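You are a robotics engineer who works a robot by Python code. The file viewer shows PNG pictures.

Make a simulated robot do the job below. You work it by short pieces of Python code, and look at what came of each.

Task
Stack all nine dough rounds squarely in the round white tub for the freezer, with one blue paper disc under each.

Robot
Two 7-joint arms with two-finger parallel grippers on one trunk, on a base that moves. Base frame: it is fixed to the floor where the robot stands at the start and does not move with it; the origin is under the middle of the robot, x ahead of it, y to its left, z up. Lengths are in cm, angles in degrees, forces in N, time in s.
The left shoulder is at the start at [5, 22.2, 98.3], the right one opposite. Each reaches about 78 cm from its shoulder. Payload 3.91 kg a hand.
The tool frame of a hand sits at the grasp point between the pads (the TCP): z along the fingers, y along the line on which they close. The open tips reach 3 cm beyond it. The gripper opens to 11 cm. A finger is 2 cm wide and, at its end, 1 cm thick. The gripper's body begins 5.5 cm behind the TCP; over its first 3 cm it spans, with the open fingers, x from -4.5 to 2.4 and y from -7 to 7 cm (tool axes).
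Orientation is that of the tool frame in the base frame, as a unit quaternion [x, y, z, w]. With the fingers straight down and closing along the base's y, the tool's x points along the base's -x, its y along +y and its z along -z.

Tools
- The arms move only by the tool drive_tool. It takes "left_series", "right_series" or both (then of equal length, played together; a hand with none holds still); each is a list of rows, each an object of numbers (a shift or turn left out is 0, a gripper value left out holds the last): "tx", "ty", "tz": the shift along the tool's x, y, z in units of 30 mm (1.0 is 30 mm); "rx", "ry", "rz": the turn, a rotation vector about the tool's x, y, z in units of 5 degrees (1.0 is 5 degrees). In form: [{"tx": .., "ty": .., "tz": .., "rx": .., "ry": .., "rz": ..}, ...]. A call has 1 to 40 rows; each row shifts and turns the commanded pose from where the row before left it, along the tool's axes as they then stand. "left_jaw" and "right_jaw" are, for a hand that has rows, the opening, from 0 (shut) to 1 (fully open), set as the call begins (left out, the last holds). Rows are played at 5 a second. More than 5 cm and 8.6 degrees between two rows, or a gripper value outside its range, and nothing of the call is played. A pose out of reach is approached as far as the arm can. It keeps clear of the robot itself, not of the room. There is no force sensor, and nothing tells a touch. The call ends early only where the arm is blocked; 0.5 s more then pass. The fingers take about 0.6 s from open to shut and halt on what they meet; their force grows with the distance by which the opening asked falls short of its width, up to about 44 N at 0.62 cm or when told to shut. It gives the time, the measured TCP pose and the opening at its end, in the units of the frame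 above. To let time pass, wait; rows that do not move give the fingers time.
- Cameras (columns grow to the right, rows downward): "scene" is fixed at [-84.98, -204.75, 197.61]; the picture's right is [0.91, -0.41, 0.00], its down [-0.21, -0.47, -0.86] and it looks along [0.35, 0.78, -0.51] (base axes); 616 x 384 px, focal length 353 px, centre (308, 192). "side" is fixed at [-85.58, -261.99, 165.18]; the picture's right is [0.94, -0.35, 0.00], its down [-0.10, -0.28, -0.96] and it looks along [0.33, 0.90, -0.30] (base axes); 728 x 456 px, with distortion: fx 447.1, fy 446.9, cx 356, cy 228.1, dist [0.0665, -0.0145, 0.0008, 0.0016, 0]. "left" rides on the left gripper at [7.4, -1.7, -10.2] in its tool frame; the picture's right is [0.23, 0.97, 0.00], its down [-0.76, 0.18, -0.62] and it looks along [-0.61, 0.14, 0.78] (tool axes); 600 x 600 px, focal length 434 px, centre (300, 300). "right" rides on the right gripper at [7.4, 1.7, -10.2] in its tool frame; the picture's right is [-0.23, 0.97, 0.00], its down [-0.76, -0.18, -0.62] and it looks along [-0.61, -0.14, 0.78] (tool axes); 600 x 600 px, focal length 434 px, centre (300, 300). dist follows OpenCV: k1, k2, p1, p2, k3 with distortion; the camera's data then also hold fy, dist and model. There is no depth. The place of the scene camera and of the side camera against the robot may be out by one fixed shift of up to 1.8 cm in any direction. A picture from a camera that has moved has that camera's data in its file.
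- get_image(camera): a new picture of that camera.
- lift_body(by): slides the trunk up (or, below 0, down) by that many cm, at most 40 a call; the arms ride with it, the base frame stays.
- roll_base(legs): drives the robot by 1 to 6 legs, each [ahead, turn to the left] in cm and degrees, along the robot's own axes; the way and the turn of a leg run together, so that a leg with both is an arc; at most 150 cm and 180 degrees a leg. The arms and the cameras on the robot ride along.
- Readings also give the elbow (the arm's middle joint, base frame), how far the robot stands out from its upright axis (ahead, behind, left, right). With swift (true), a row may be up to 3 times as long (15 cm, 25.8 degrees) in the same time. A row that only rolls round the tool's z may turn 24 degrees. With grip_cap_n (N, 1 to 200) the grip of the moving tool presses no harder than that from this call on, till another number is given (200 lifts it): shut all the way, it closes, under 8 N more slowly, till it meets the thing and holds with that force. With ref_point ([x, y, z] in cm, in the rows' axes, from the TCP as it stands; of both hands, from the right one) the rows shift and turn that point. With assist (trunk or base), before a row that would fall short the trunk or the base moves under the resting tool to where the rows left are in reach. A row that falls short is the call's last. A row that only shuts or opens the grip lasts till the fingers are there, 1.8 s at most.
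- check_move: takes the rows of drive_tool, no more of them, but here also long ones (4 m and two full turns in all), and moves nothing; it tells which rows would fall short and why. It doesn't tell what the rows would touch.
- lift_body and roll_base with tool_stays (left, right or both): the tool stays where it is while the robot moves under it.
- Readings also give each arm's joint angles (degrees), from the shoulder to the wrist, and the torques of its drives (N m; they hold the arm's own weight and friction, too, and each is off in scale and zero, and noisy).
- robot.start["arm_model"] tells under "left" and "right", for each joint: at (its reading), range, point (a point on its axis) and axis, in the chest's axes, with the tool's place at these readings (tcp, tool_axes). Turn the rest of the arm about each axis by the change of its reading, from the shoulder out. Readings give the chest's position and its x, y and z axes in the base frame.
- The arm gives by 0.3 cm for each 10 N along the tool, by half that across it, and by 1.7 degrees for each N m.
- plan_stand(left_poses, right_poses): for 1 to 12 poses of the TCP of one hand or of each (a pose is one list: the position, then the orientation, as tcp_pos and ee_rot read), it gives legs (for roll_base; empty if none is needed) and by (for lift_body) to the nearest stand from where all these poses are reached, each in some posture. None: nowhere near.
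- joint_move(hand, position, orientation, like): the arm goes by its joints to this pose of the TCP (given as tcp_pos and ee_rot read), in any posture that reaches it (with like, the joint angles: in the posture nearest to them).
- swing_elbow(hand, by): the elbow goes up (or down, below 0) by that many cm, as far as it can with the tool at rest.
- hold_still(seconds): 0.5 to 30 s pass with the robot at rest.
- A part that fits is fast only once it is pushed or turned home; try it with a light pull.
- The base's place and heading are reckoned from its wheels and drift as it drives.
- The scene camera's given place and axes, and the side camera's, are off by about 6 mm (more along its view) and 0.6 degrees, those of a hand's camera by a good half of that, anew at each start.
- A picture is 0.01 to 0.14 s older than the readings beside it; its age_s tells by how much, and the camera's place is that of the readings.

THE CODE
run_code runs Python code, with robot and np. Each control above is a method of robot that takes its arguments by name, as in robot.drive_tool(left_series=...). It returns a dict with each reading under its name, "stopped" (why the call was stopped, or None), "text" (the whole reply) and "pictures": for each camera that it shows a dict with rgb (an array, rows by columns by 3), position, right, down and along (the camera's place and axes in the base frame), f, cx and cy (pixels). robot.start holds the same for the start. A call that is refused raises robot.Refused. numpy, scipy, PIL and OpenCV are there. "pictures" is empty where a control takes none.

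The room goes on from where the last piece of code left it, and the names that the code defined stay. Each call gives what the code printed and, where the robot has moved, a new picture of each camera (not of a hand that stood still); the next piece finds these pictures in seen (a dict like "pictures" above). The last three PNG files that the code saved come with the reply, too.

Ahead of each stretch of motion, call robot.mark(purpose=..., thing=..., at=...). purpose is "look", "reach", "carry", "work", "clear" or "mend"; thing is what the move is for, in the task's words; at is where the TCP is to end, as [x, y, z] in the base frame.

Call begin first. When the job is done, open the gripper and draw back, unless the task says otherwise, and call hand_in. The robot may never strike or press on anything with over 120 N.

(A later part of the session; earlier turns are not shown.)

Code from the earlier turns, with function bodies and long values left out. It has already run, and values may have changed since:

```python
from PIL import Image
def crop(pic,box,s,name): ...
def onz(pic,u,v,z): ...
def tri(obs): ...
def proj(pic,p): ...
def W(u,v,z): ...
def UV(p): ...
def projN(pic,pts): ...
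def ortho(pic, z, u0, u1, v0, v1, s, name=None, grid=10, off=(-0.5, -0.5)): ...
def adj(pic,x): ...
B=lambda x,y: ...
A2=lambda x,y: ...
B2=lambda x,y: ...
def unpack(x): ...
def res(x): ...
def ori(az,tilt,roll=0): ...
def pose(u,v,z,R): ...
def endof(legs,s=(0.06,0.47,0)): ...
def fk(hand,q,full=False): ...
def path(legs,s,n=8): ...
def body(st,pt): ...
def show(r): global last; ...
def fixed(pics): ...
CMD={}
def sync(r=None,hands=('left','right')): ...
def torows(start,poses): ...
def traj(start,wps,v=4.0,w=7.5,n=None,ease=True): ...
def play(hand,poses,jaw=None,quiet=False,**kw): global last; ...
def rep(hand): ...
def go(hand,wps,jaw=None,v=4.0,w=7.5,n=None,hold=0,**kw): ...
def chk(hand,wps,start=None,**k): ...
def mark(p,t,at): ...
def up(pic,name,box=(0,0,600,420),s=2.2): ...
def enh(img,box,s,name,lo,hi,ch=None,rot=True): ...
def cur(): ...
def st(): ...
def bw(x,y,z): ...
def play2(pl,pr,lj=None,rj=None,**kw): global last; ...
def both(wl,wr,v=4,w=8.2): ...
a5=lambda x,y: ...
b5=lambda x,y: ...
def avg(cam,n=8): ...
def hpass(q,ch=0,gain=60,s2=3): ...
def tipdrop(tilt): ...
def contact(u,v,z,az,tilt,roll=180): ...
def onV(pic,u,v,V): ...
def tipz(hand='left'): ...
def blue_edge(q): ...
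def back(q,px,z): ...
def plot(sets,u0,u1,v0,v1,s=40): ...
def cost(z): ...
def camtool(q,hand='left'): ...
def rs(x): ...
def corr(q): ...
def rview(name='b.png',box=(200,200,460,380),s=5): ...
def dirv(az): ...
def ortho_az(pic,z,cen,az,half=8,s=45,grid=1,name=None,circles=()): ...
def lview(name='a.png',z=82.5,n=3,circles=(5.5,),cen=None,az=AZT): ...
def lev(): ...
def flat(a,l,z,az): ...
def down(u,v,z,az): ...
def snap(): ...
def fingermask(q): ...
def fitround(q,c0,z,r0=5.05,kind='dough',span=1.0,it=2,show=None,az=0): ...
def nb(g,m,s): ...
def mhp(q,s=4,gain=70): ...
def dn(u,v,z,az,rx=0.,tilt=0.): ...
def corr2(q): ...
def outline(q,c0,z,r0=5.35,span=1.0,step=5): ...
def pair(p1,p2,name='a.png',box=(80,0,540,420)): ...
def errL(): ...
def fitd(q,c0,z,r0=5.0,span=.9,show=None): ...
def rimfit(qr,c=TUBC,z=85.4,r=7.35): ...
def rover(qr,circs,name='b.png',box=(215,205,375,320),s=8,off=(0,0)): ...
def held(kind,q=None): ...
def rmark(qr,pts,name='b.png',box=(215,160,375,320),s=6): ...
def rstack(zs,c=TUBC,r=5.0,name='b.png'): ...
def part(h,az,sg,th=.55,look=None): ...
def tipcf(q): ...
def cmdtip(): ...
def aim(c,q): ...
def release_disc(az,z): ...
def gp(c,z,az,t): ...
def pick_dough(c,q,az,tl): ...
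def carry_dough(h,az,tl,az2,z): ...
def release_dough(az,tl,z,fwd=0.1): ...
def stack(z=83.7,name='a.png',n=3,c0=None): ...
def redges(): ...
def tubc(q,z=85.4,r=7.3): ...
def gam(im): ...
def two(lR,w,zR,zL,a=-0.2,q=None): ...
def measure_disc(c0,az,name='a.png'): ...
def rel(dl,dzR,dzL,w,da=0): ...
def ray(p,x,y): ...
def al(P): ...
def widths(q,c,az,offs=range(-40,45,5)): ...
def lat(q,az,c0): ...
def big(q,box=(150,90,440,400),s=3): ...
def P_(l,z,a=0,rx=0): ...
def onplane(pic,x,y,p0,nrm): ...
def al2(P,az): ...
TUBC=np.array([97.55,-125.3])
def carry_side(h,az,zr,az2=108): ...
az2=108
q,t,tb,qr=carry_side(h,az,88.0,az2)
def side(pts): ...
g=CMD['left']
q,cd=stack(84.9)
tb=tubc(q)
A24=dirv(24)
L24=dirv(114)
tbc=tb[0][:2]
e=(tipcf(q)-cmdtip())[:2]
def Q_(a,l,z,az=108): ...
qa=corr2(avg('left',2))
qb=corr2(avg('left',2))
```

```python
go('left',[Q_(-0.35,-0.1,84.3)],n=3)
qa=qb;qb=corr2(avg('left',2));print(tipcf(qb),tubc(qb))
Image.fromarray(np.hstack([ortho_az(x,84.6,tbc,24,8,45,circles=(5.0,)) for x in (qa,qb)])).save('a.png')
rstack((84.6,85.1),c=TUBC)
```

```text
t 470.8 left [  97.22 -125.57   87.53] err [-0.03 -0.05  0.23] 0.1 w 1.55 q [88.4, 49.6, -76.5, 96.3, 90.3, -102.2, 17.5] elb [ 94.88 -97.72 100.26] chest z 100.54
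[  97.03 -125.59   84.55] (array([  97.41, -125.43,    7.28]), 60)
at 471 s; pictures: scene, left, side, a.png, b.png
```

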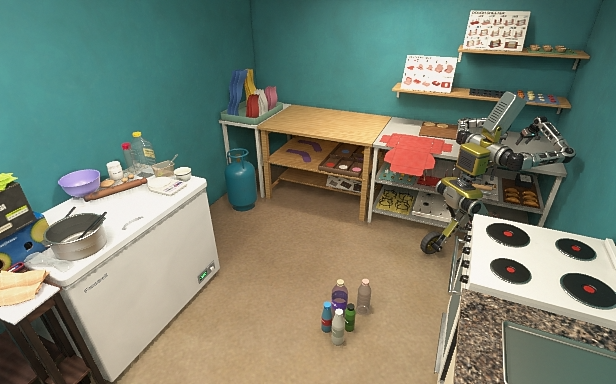

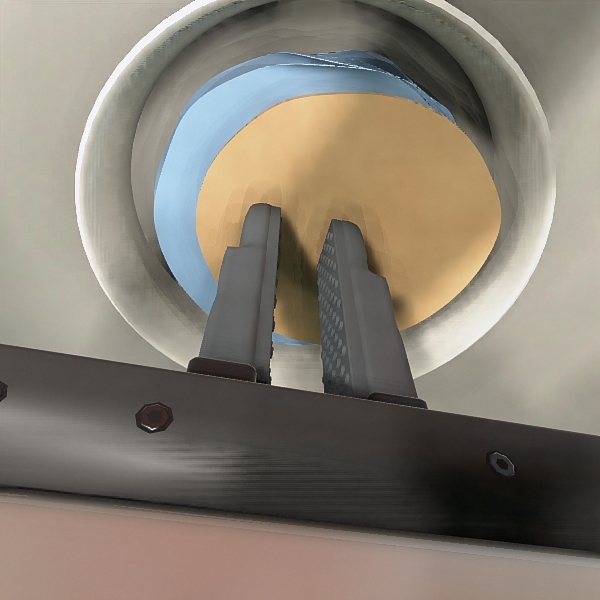

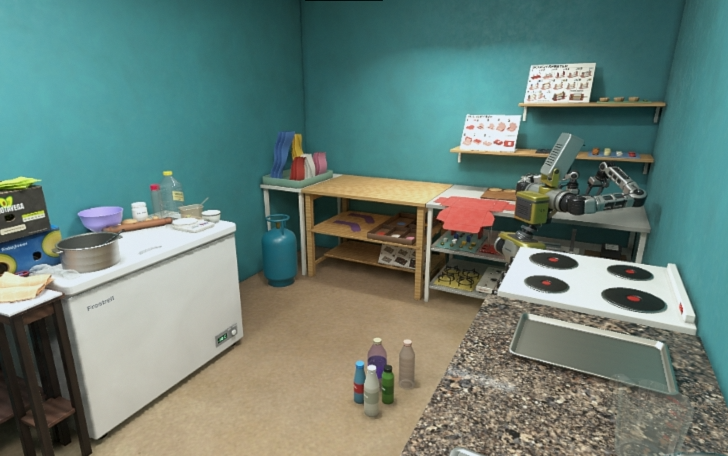

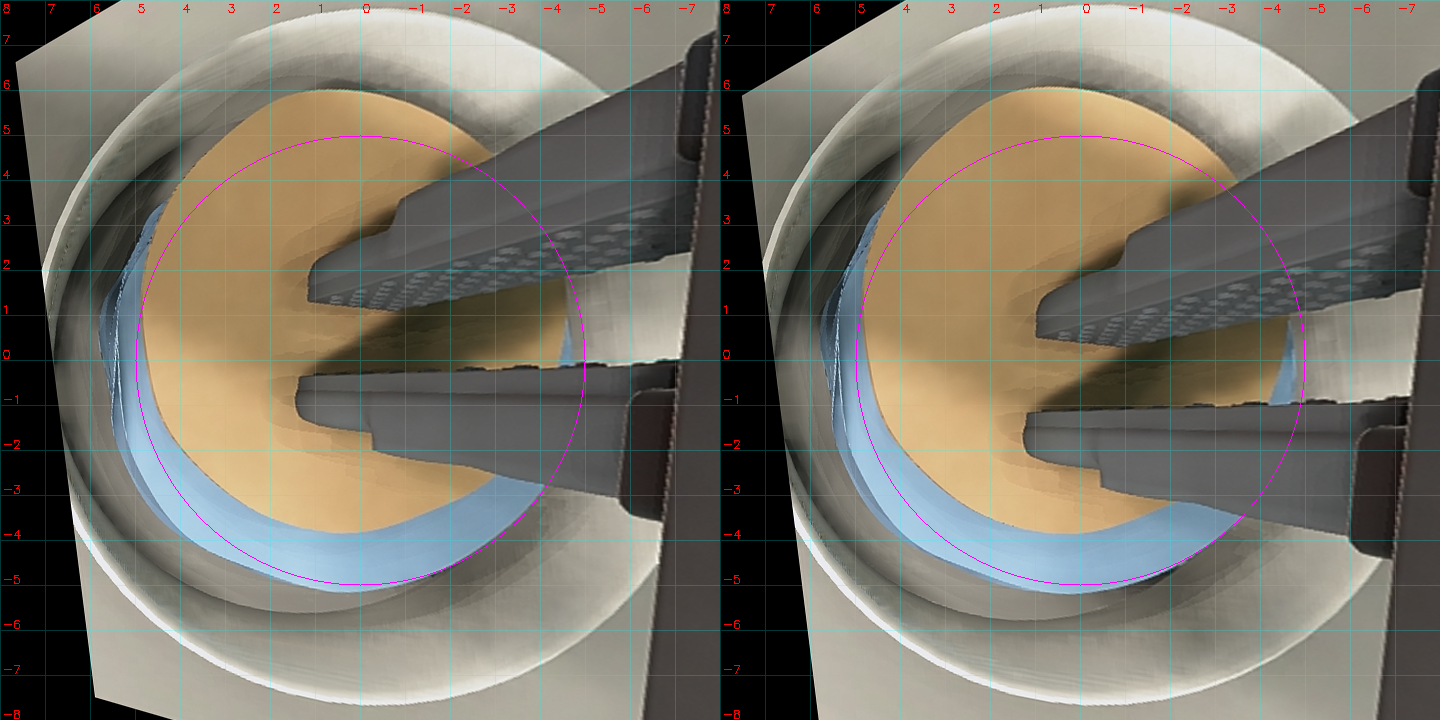

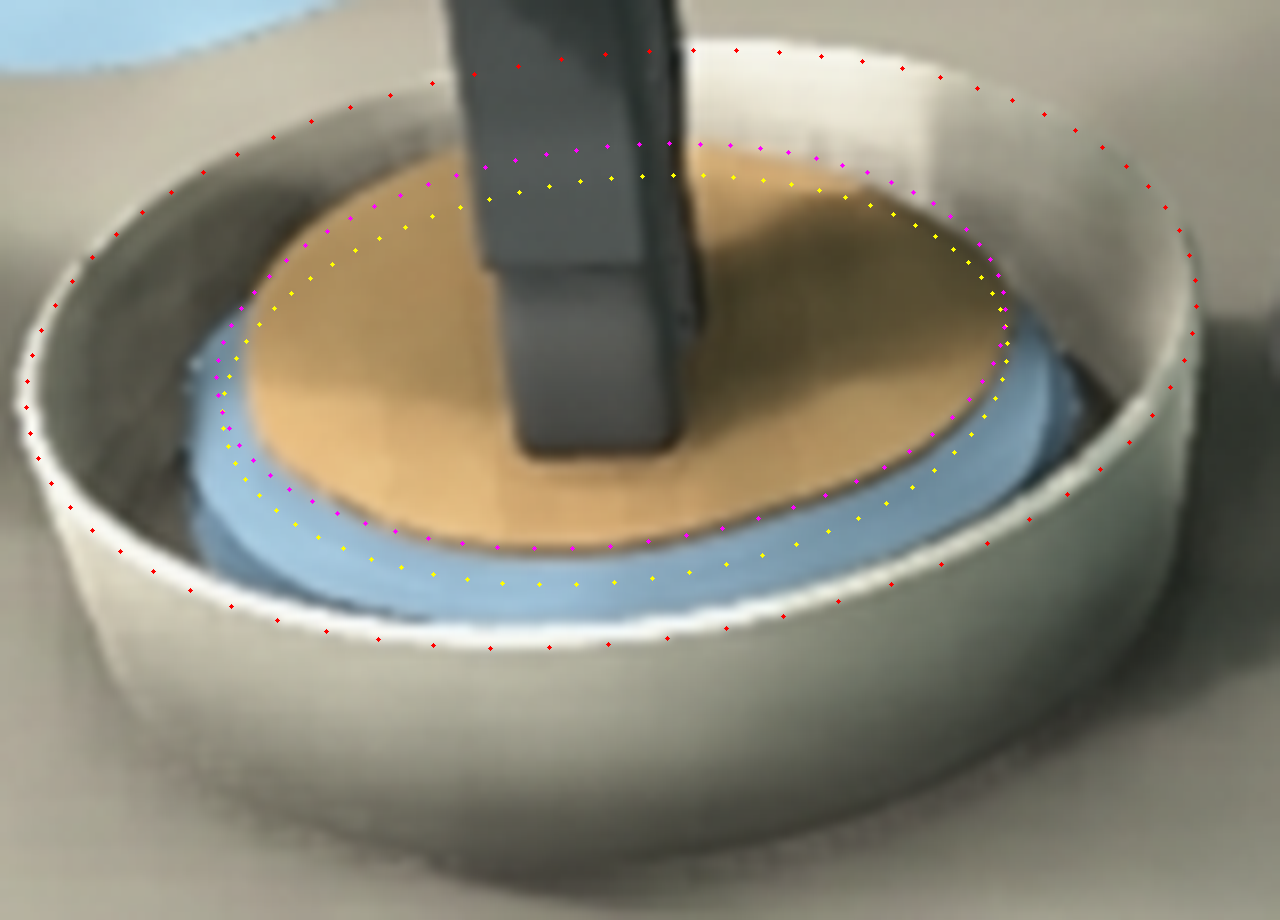

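```python
go('left',[Q_(-0.35,-0.1,84.05),Q_(-0.9,-0.15,84.03)],n=4)
qa=qb;qb=corr2(avg('left',2));print(tipcf(qb),tubc(qb))
Image.fromarray(np.hstack([ortho_az(x,84.6,tbc,24,8,45,circles=(5.0,)) for x in (qa,qb)])).save('a.png')
rstack((84.6,85.1),c=TUBC)
```

```text
t 471.9 left [  96.72 -125.78   87.2 ] err [-0.05  0.01  0.17] 0.2 w 1.55 q [88.0, 49.4, -76.5, 97.1, 90.1, -101.9, 18.6] elb [ 94.98 -97.7  100.39] chest z 100.55
[  96.55 -125.8    84.3 ] (array([  97.4 , -125.45,    7.3 ]), 51)
at 472 s; pictures: scene, left, side, a.png, b.png
```

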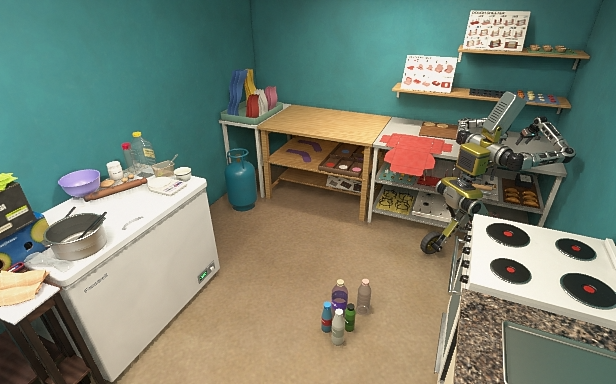

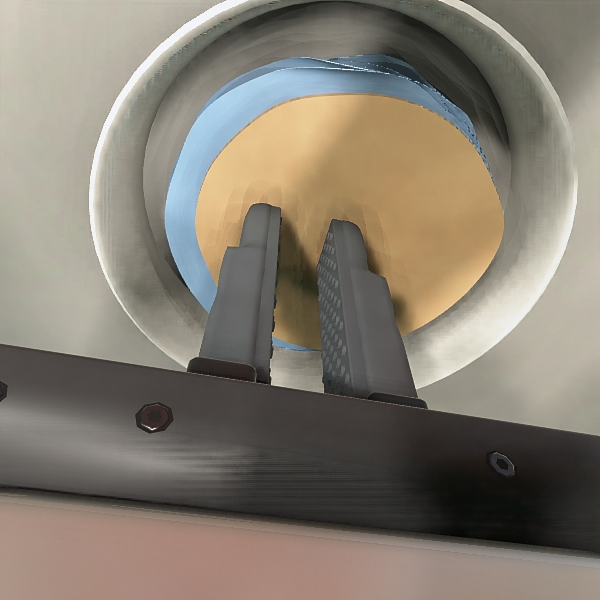

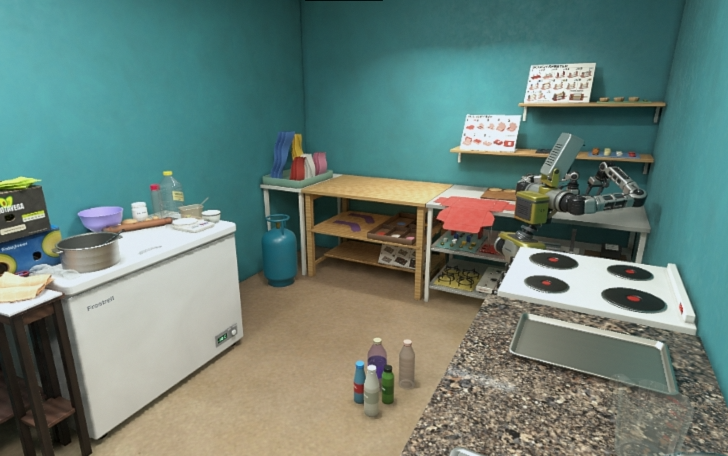

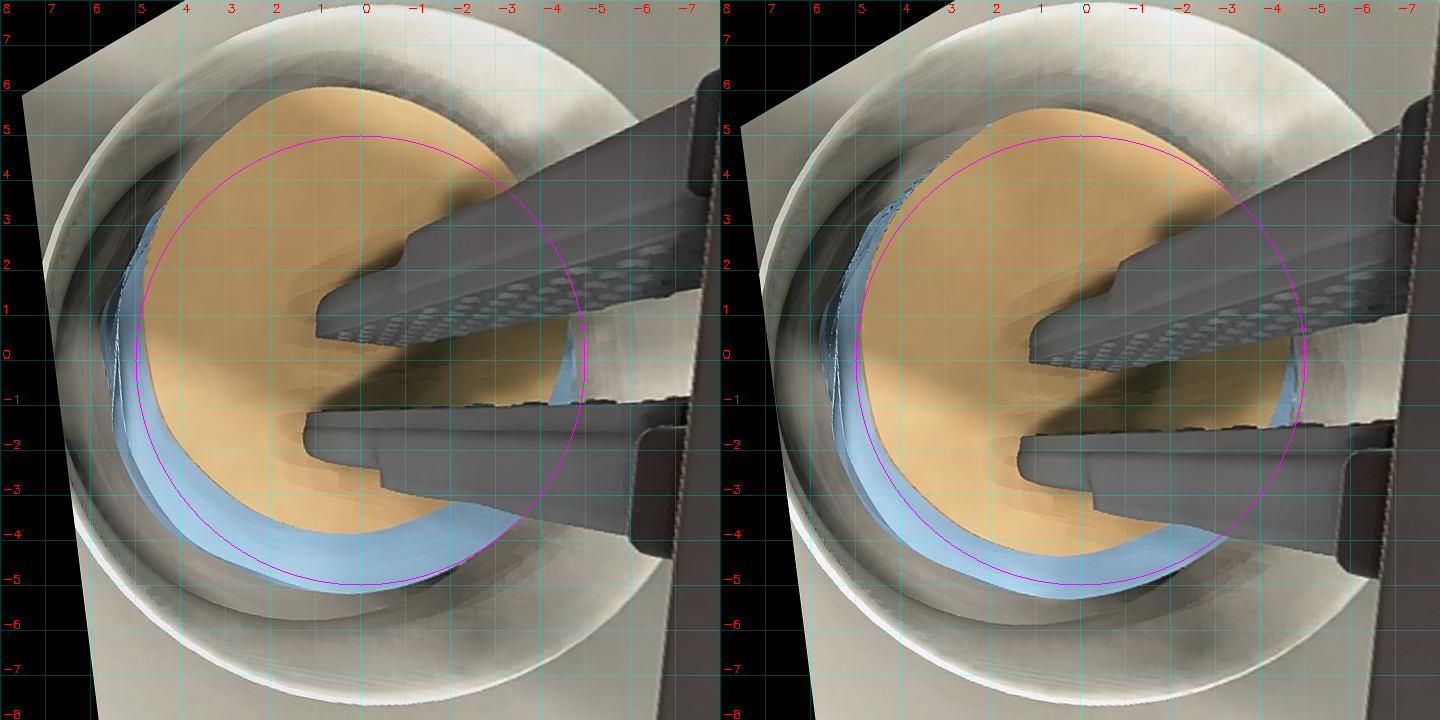

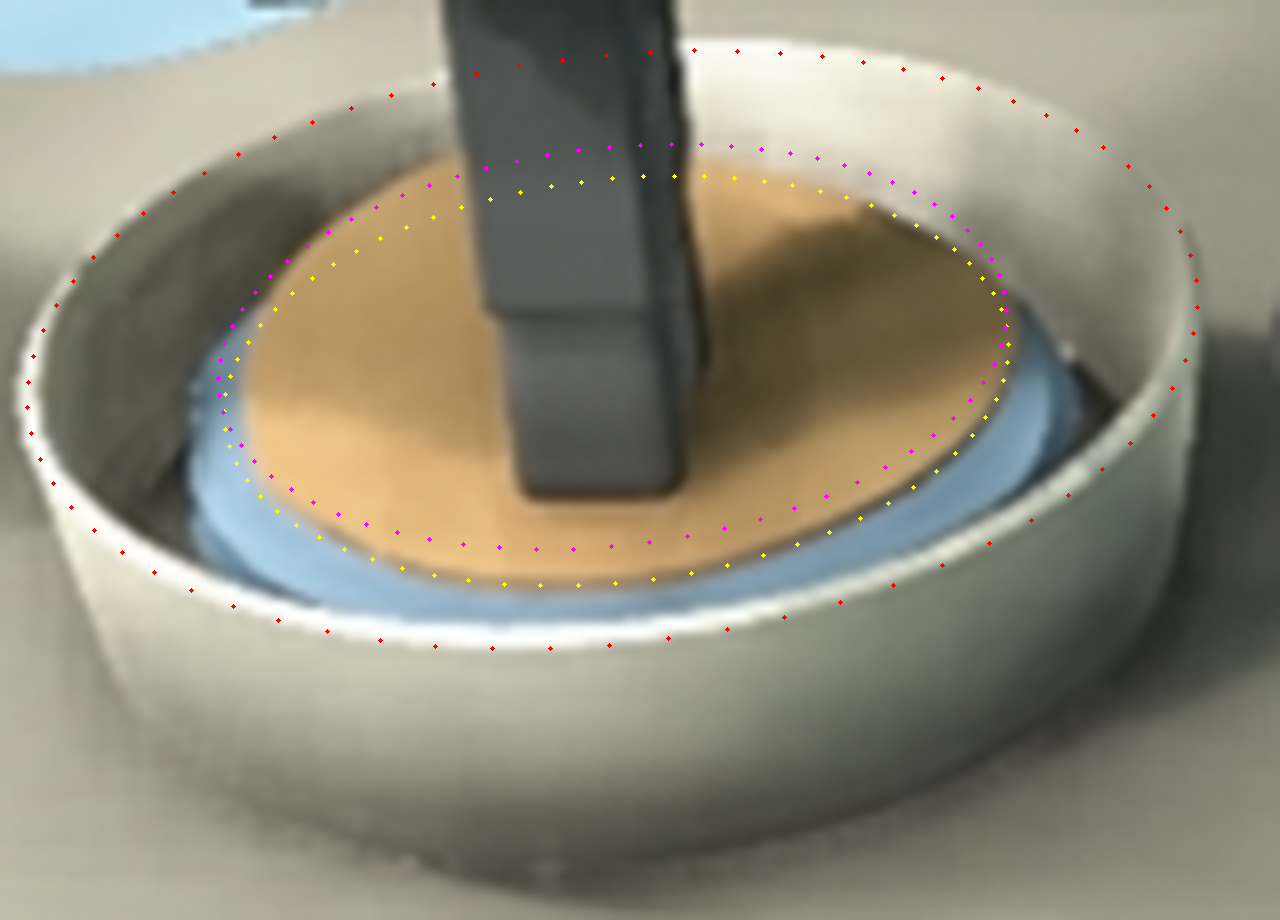

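```python
go('left',[Q_(-1.45,-0.2,84.0)],n=3)
go('left',[Q_(-1.4,-0.2,85.2),Q_(-0.6,0,87.2)],n=3)
q=corr2(avg('left',3));print(tipcf(q),tubc(q),fitd(q,tbc,84.7)[:3])
Image.fromarray(ortho_az(q,84.6,tbc,24,8,50,circles=(5.0,))).save('a.png')
rstack((84.6,85.1),c=TUBC)
```

```text
t 472.8 left [  96.38 -126.18   87.21] err [ 0.08 -0.12  0.21] 0.1 w 1.55 q [88.0, 48.7, -76.5, 97.2, 90.2, -102.1, 19.3] elb [ 95.07 -98.05 100.35] chest z 100.54
t 473.9 left [  97.01 -125.68   90.26] err [ 0.02 -0.16  0.06] 0.2 w 1.55 q [90.9, 48.6, -74.6, 95.2, 92.2, -105.9, 18.1] elb [ 95.03 -98.11 101.12] chest z 100.54
[  96.81 -125.79   87.53] (array([  97.45, -125.62,    7.36]), 65) (array([  97.59, -125.62]), np.float64(4.888550472183204), 62)
at 474 s; pictures: scene, left, side, a.png, b.png
```

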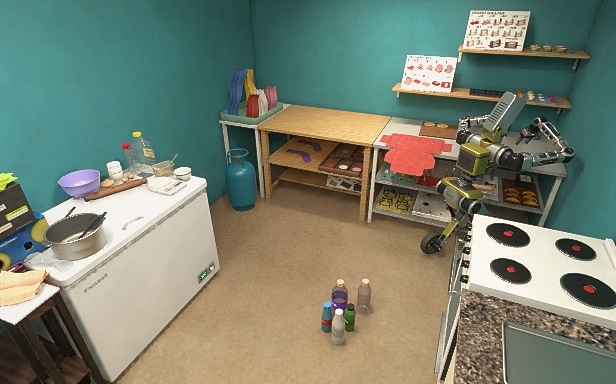

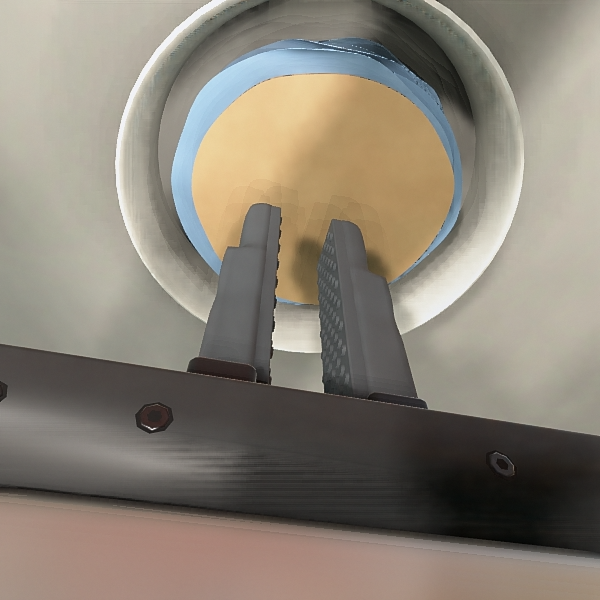

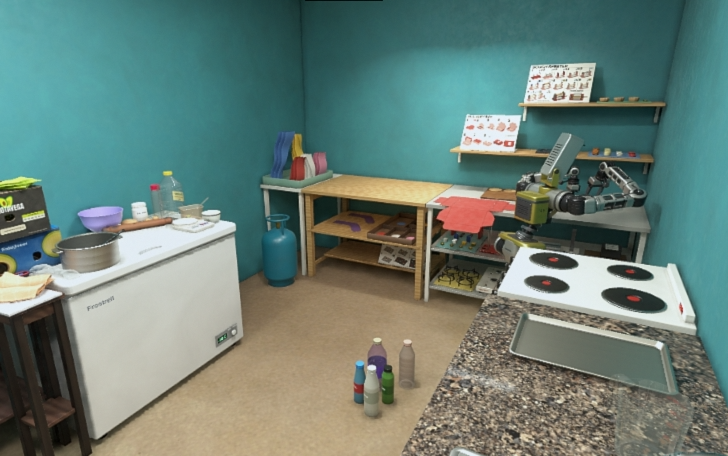

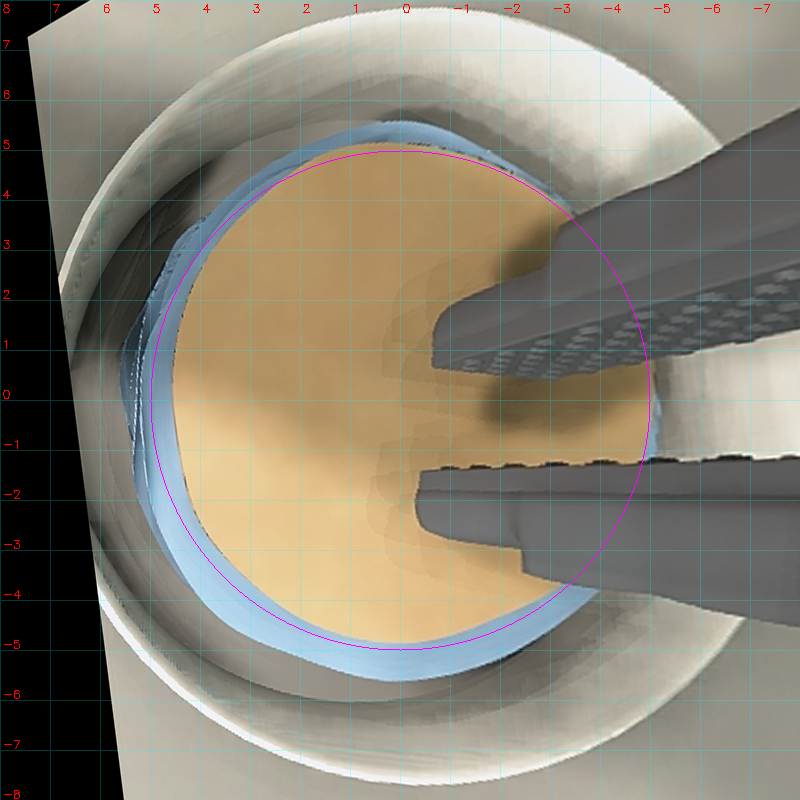

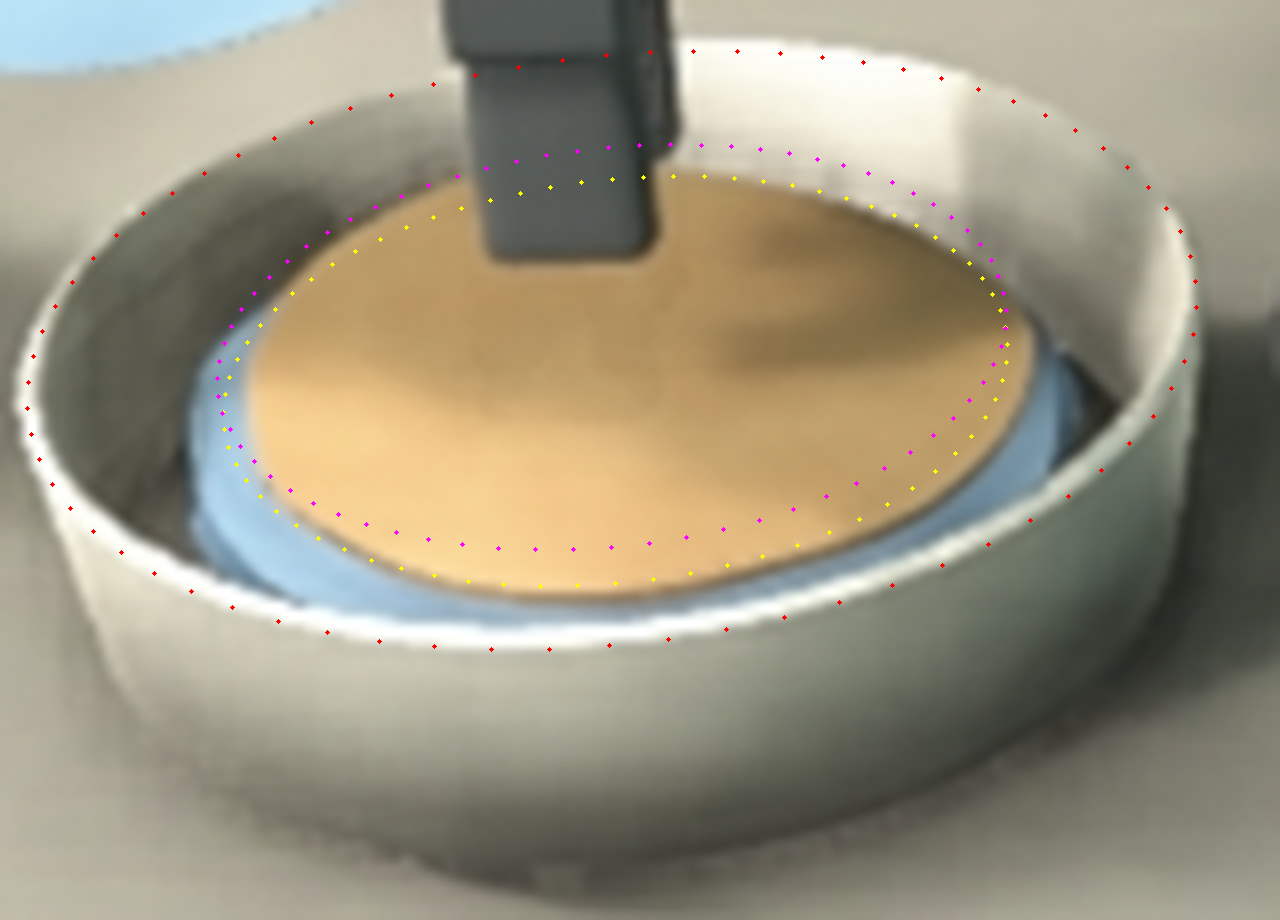

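```python
st()
```

```text
at 474 s; pictures: none, as the robot has not moved
```

```python
Image.fromarray(avg('left',2)['rgb']).save('a.png')
rstack((84.6,))
Image.fromarray(robot.get_image(camera='scene')['pictures']['scene']['rgb']).resize((1232,768),Image.LANCZOS).save('c.png')
```

```text
at 474 s; pictures: a.png, b.png, c.png
```

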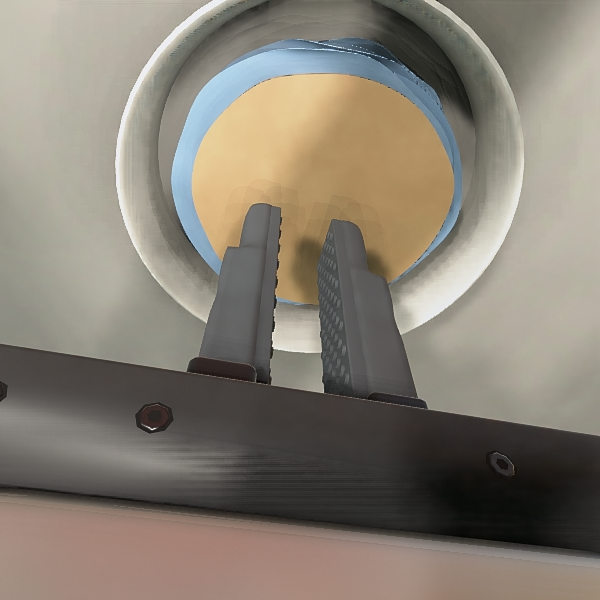

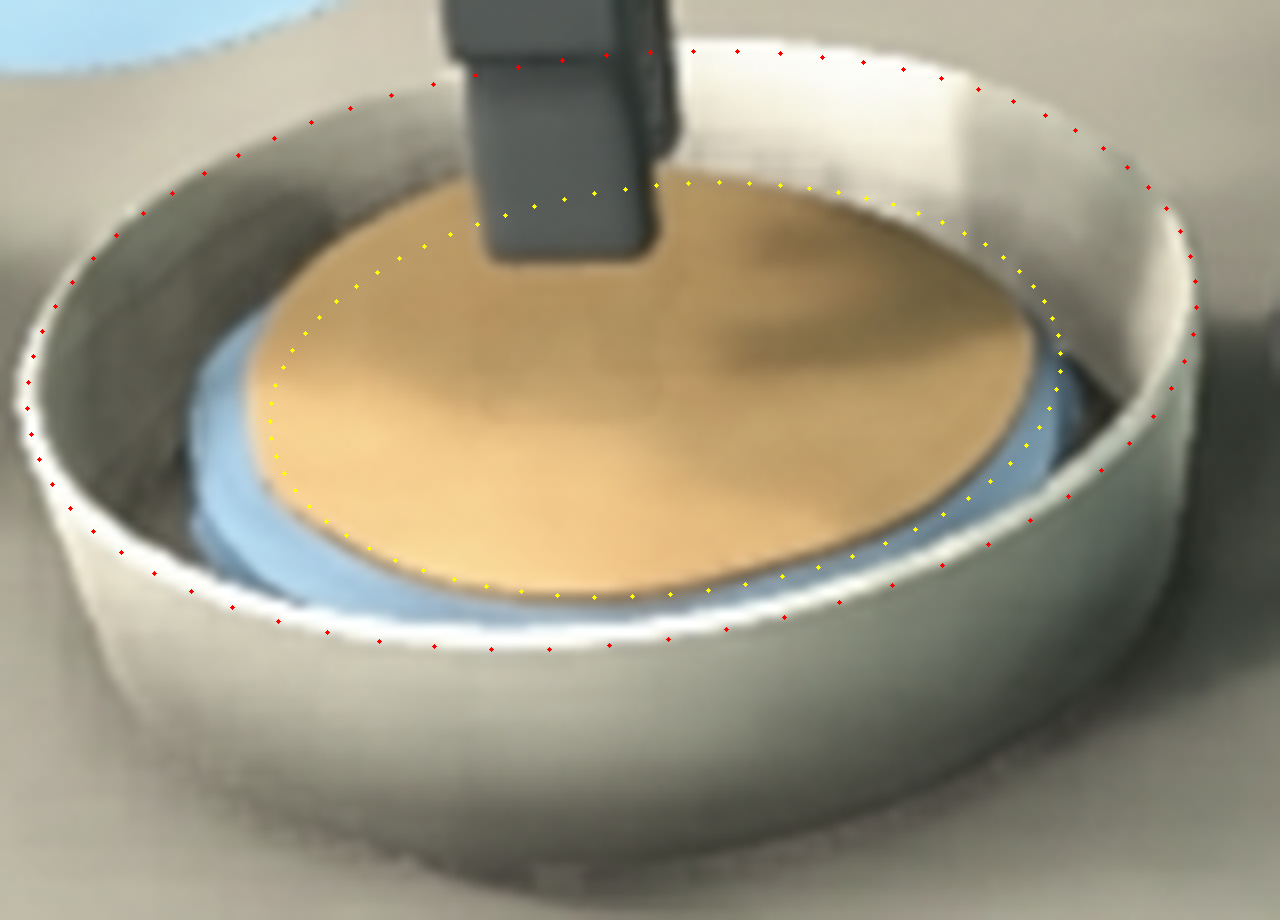

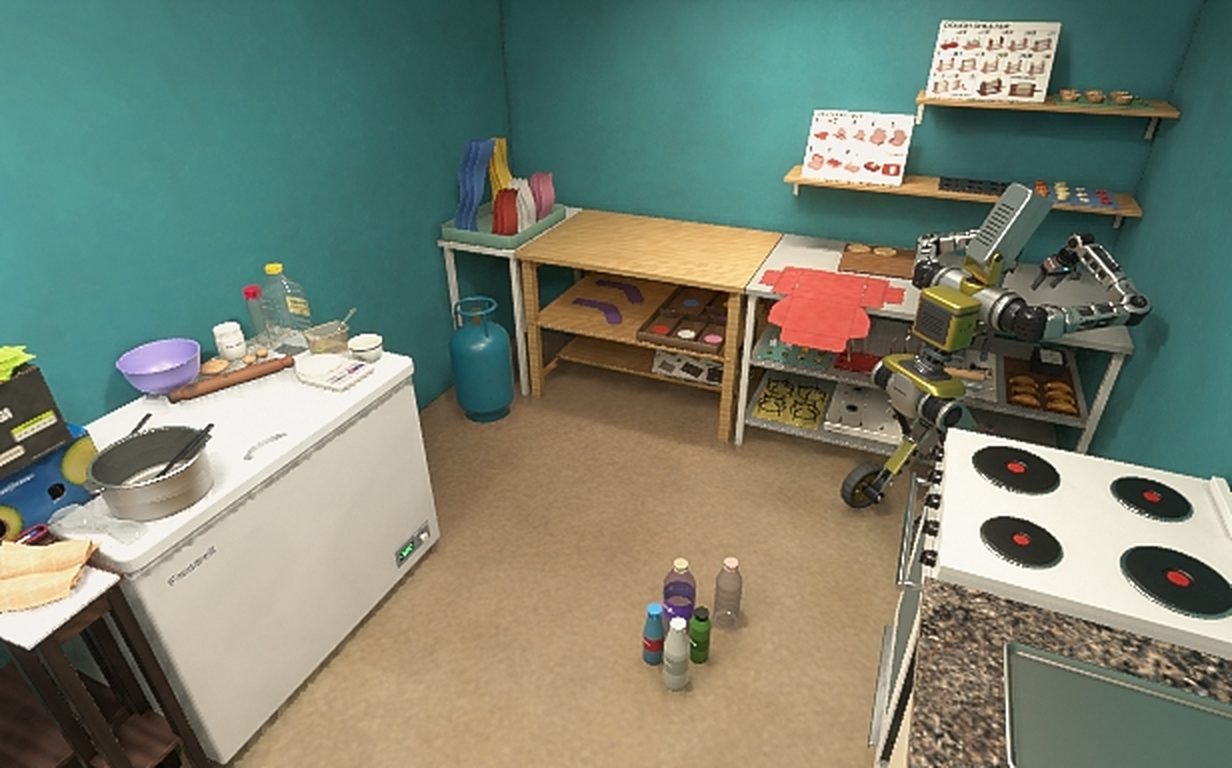

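```python
g=dn(117.0,-107.9,84.2,90)
mark('reach','blue paper disc',g[0])
go('left',[dn(101,-122,88.4,104),dn(112,-112,86.8,94),g],jaw=0.3,v=3.6)
q=corr2(avg('left',24));print(tipcf(q))
ortho(mhp(q,3),82.1,104,124,-117,-99,50,name='a.png',grid=2)
Image.fromarray(q['rgb']).save('b.png')
```

```text
t 476.2 left [ 116.68 -107.96   87.17] err [-0.32 -0.06 -0.03] 0.4 w 3.25 q [89.8, 61.7, -77.1, 59.5, 83.6, -101.1, -49.6] elb [ 94.1  -91.09 101.02] chest z 100.67
[ 116.68 -107.95   84.44]
at 476 s; pictures: scene, left, side, a.png, b.png
```

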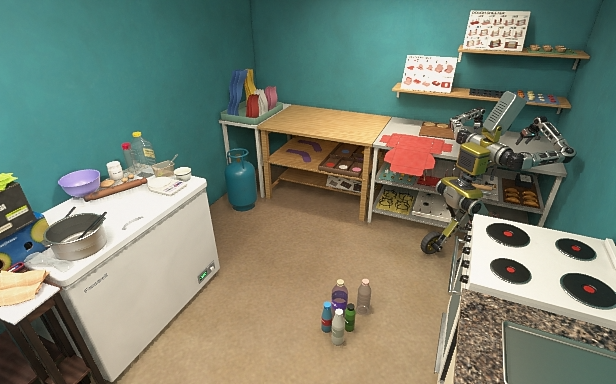

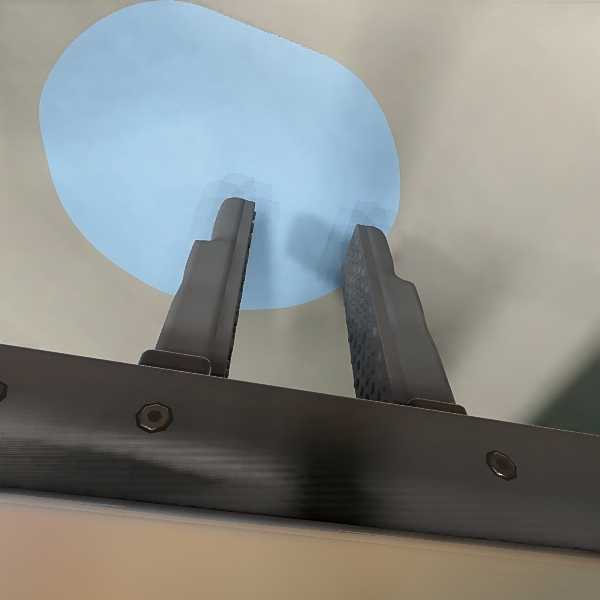

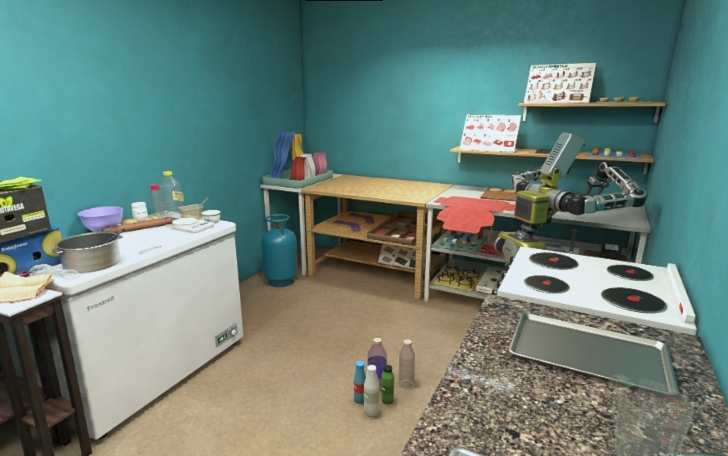

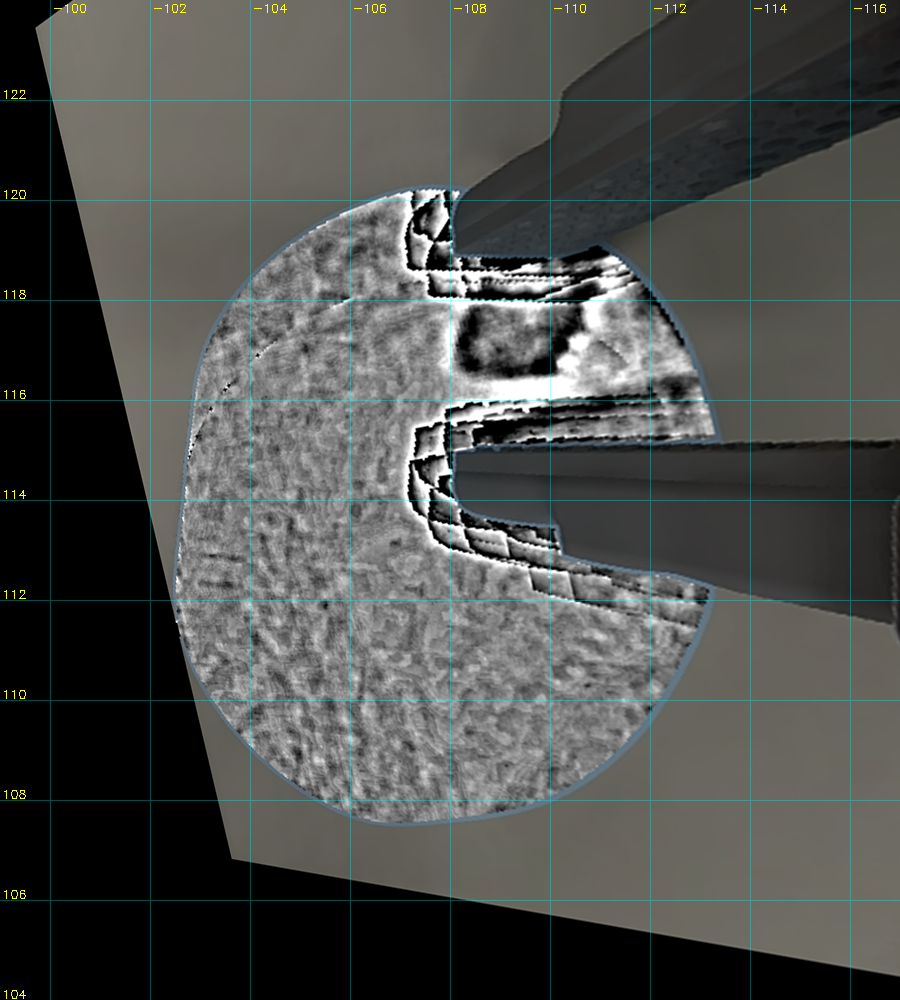

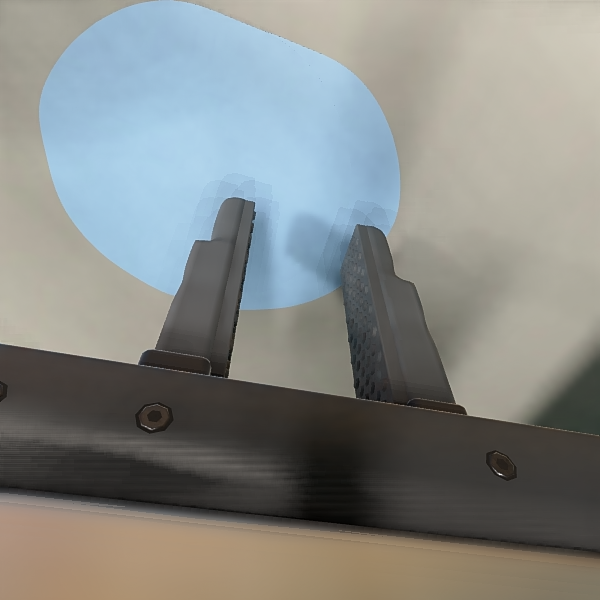

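```python
h=aim((117.15,-107.9),q);print(h)
mark('work','blue paper disc',dn(h[0]-4.5,h[1]-1,81.7,90)[0])
go('left',[dn(*h,82.6,90,0.45),dn(*h,81.7,90,0.45)],v=1.2);print(lev())
p1=avg('left',1)
go('left',[dn(h[0]-4.5,h[1]-1,81.7,90,0.42)],jaw=1.0,v=1.5)
q=corr2(avg('left',12));print(tipcf(q),lev())
ortho(mhp(q,3),82.1,98,124,-119,-99,40,name='b.png',grid=2)
pair(p1,q)
```

```text
[ 117.47 -107.85]
t 477.3 left [ 117.39 -107.99   85.09] err [-0.1  -0.14  0.39] 0.4 w 3.25 q [87.0, 61.0, -77.0, 57.3, 83.5, -98.1, -51.3] elb [ 93.98 -91.68 100.22] chest z 100.71
-0.16
t 478.6 left [ 112.95 -109.04   85.15] err [-0.04 -0.18  0.45] 0.4 w 11.02 q [84.7, 67.2, -75.6, 74.6, 85.6, -98.5, -40.2] elb [ 93.05 -88.62  99.61] chest z 100.69
[ 112.95 -109.06   82.12] -0.06
at 479 s; pictures: scene, left, side, b.png, a.png
```

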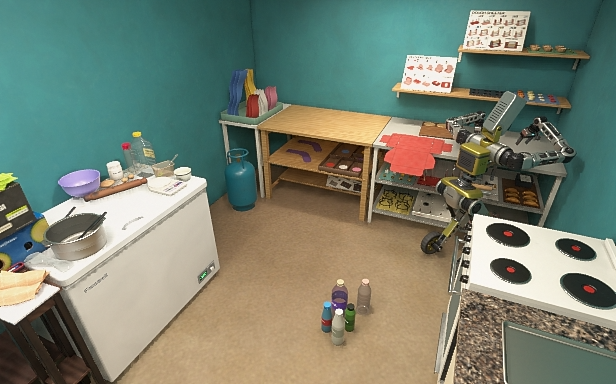

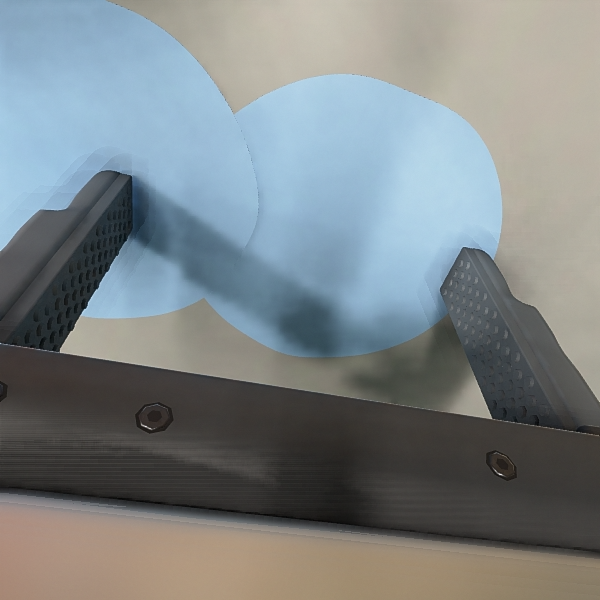

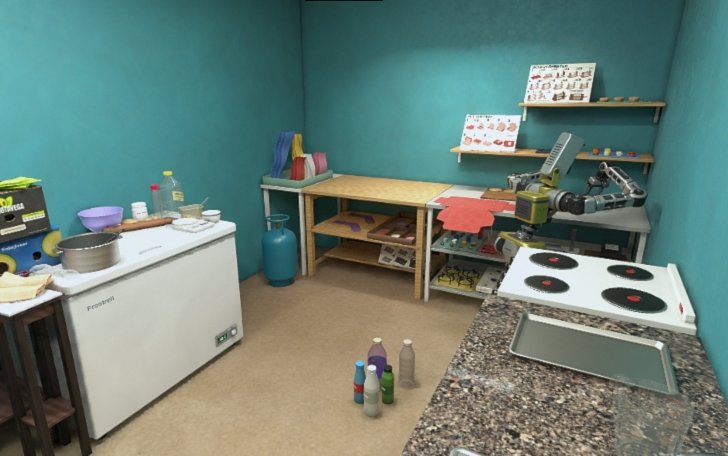

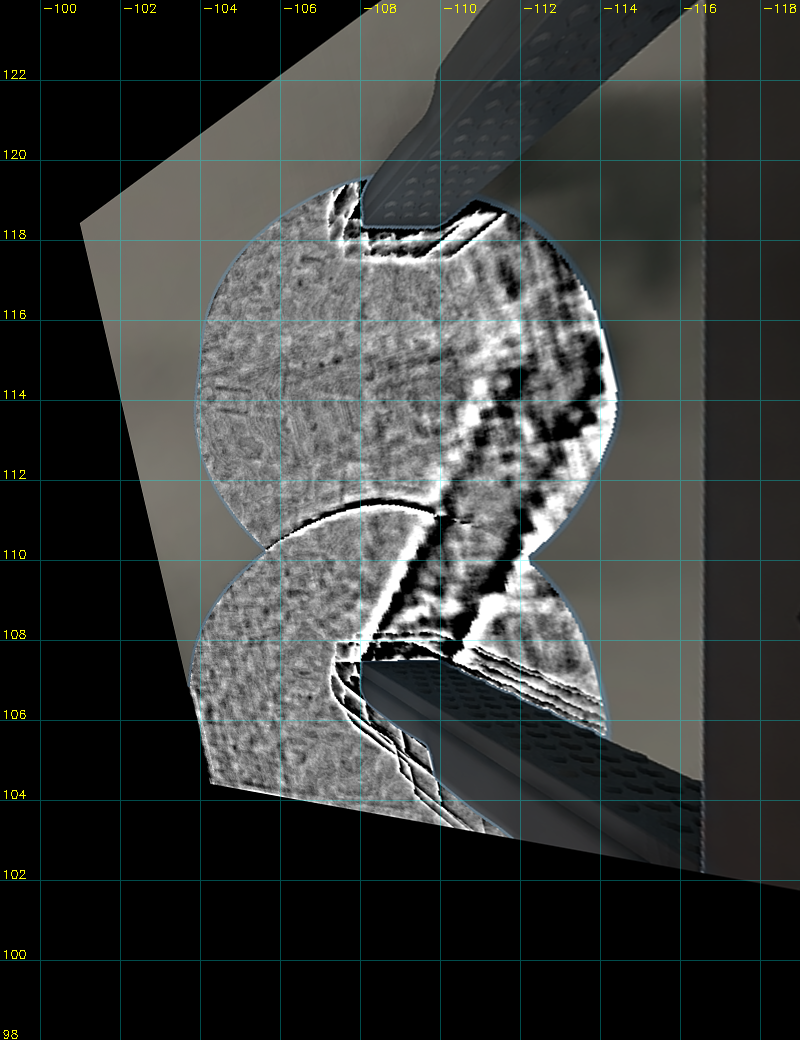

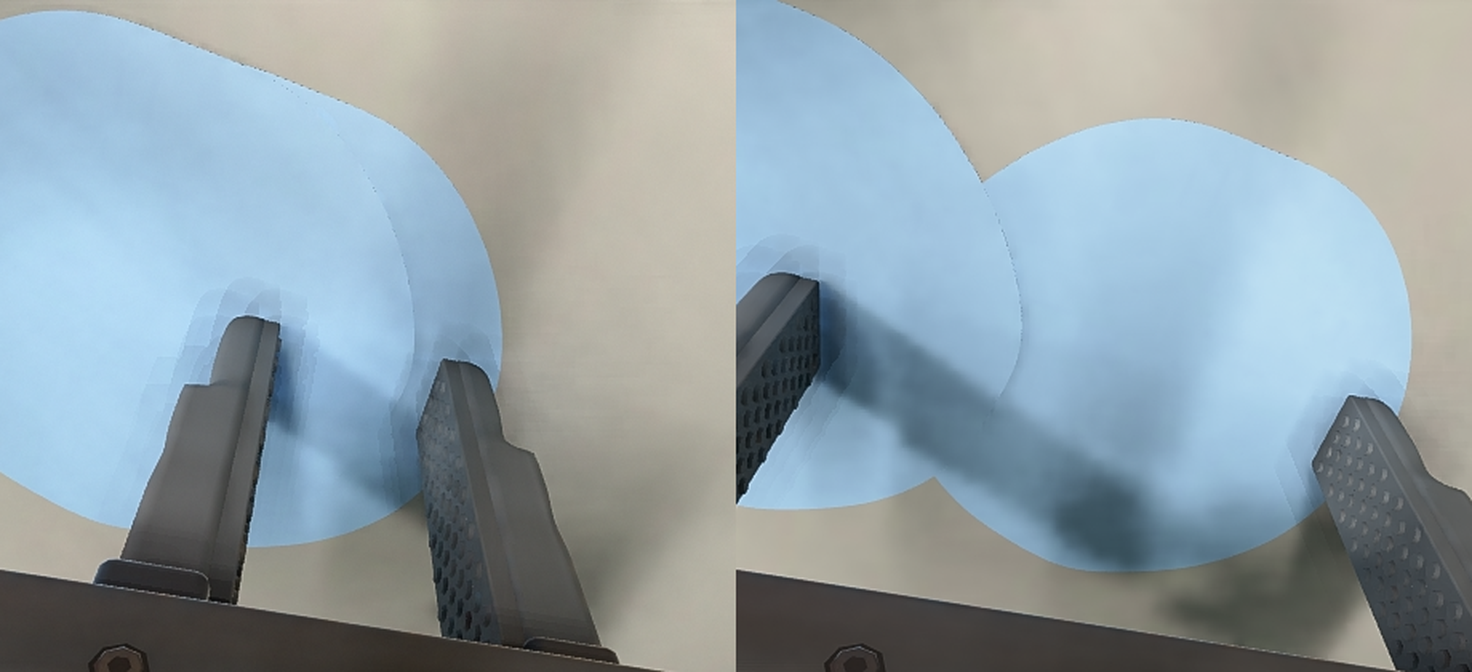

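```python
az=20;c0=np.array([106.0,-108.9])
mark('reach','blue paper disc',dn(*c0,81.9,az)[0])
go('left',[dn(h[0]-4.5,h[1]-1,83.6,88),dn(*(c0+[2.5,0]),85.0,50),dn(*c0,84.2,az)],v=3)
c,q=measure_disc(c0,az)
print(widths(q,c,az))
```

```text
t 481.2 left [ 105.85 -108.98   87.24] err [-0.15 -0.08  0.04] 0.2 w 11.02 q [87.0, 75.3, -75.6, 95.4, 90.5, -101.4, -96.8] elb [ 91.57 -84.55 100.63] chest z 100.53
fit [ 105.68 -108.78] 5.38 70 width 10.76 grip at [ 105.67 -108.76] tips [ 105.76 -108.92   84.35]
[(-20, np.float64(10.81), np.float64(-0.05)), (-15, np.float64(10.81), np.float64(-0.1)), (-10, np.float64(10.79), np.float64(-0.14)), (-5, np.float64(10.78), np.float64(-0.16)), (0, np.float64(10.81), np.float64(-0.13)), (5, np.float64(10.83), np.float64(-0.09)), (10, np.float64(10.81), np.float64(-0.05)), (15, np.float64(10.77), np.float64(-0.02)), (20, np.float64(10.76), np.float64(0.0)), (25, np.float64(10.78), np.float64(0.0)), (30, np.float64(10.77), np.float64(-0.0)), (35, np.float64(10.76), np.float64(-0.01)), (40, np.float64(10.76), np.float64(-0.02)), (45, np.float64(10.77), np.float64(-0.02)), (50, np.float64(10.76), np.float64(-0.01))]
at 481 s; pictures: scene, left, side, a.png
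```

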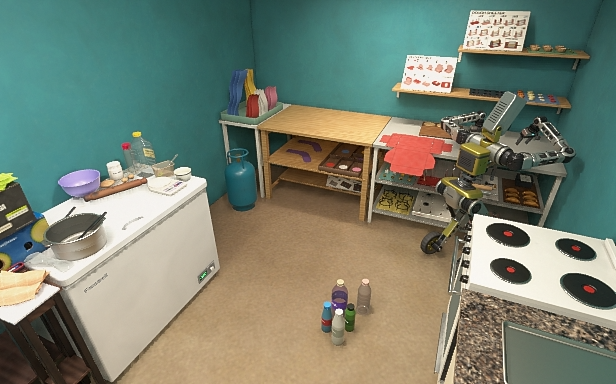

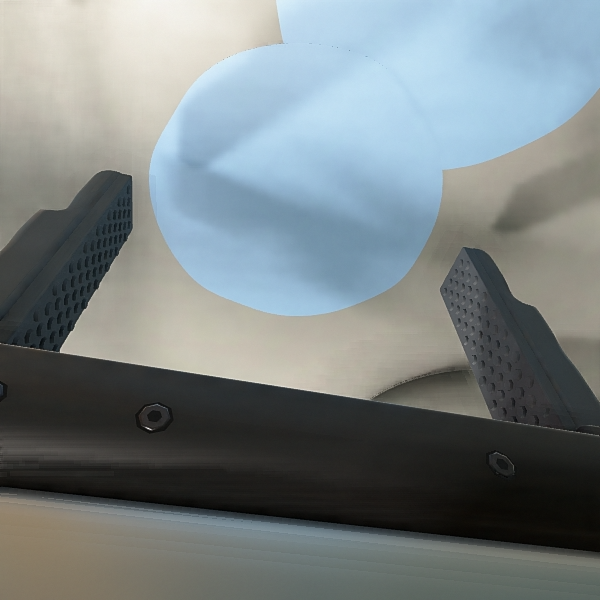

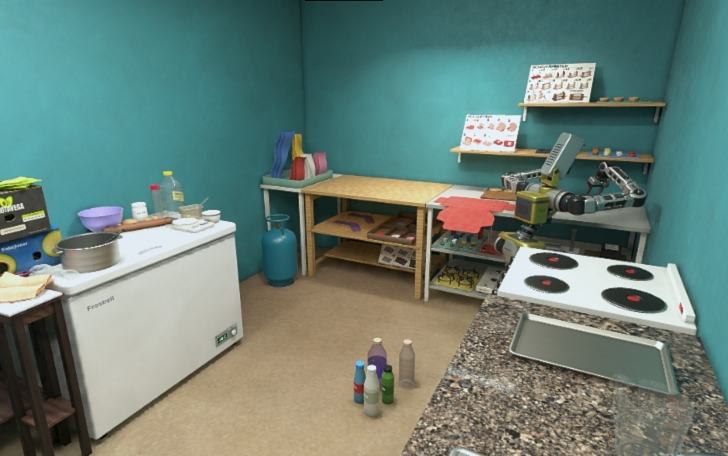

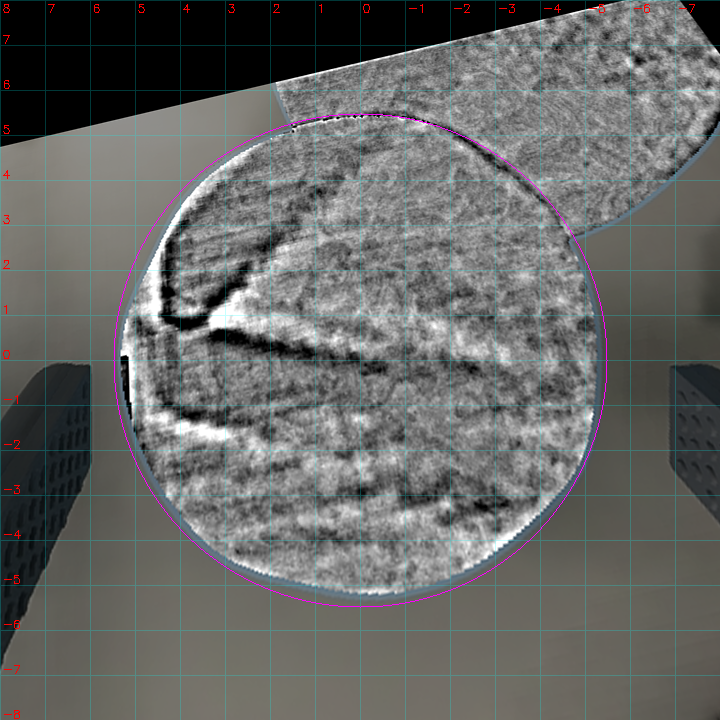

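```python
h=aim(c,q)
go('left',[dn(*h,82.55,az)],v=1.2)
q=corr2(avg('left',4));l=lat(q,az,c);print('lat',l,tipcf(q),lev())
Image.fromarray(q['rgb']).save('a.png')
```

```text
t 482.1 left [ 105.67 -108.77   85.57] err [-0.24 -0.04  0.02] 0.3 w 11.02 q [84.9, 76.2, -76.3, 96.4, 90.0, -98.8, -96.9] elb [ 91.44 -84.2  100.42] chest z 100.53
lat (np.float64(5.351884848195264), np.float64(-5.4517871800244)) [ 105.63 -108.81   82.75] -0.02
at 482 s; pictures: scene, left, side, a.png
```

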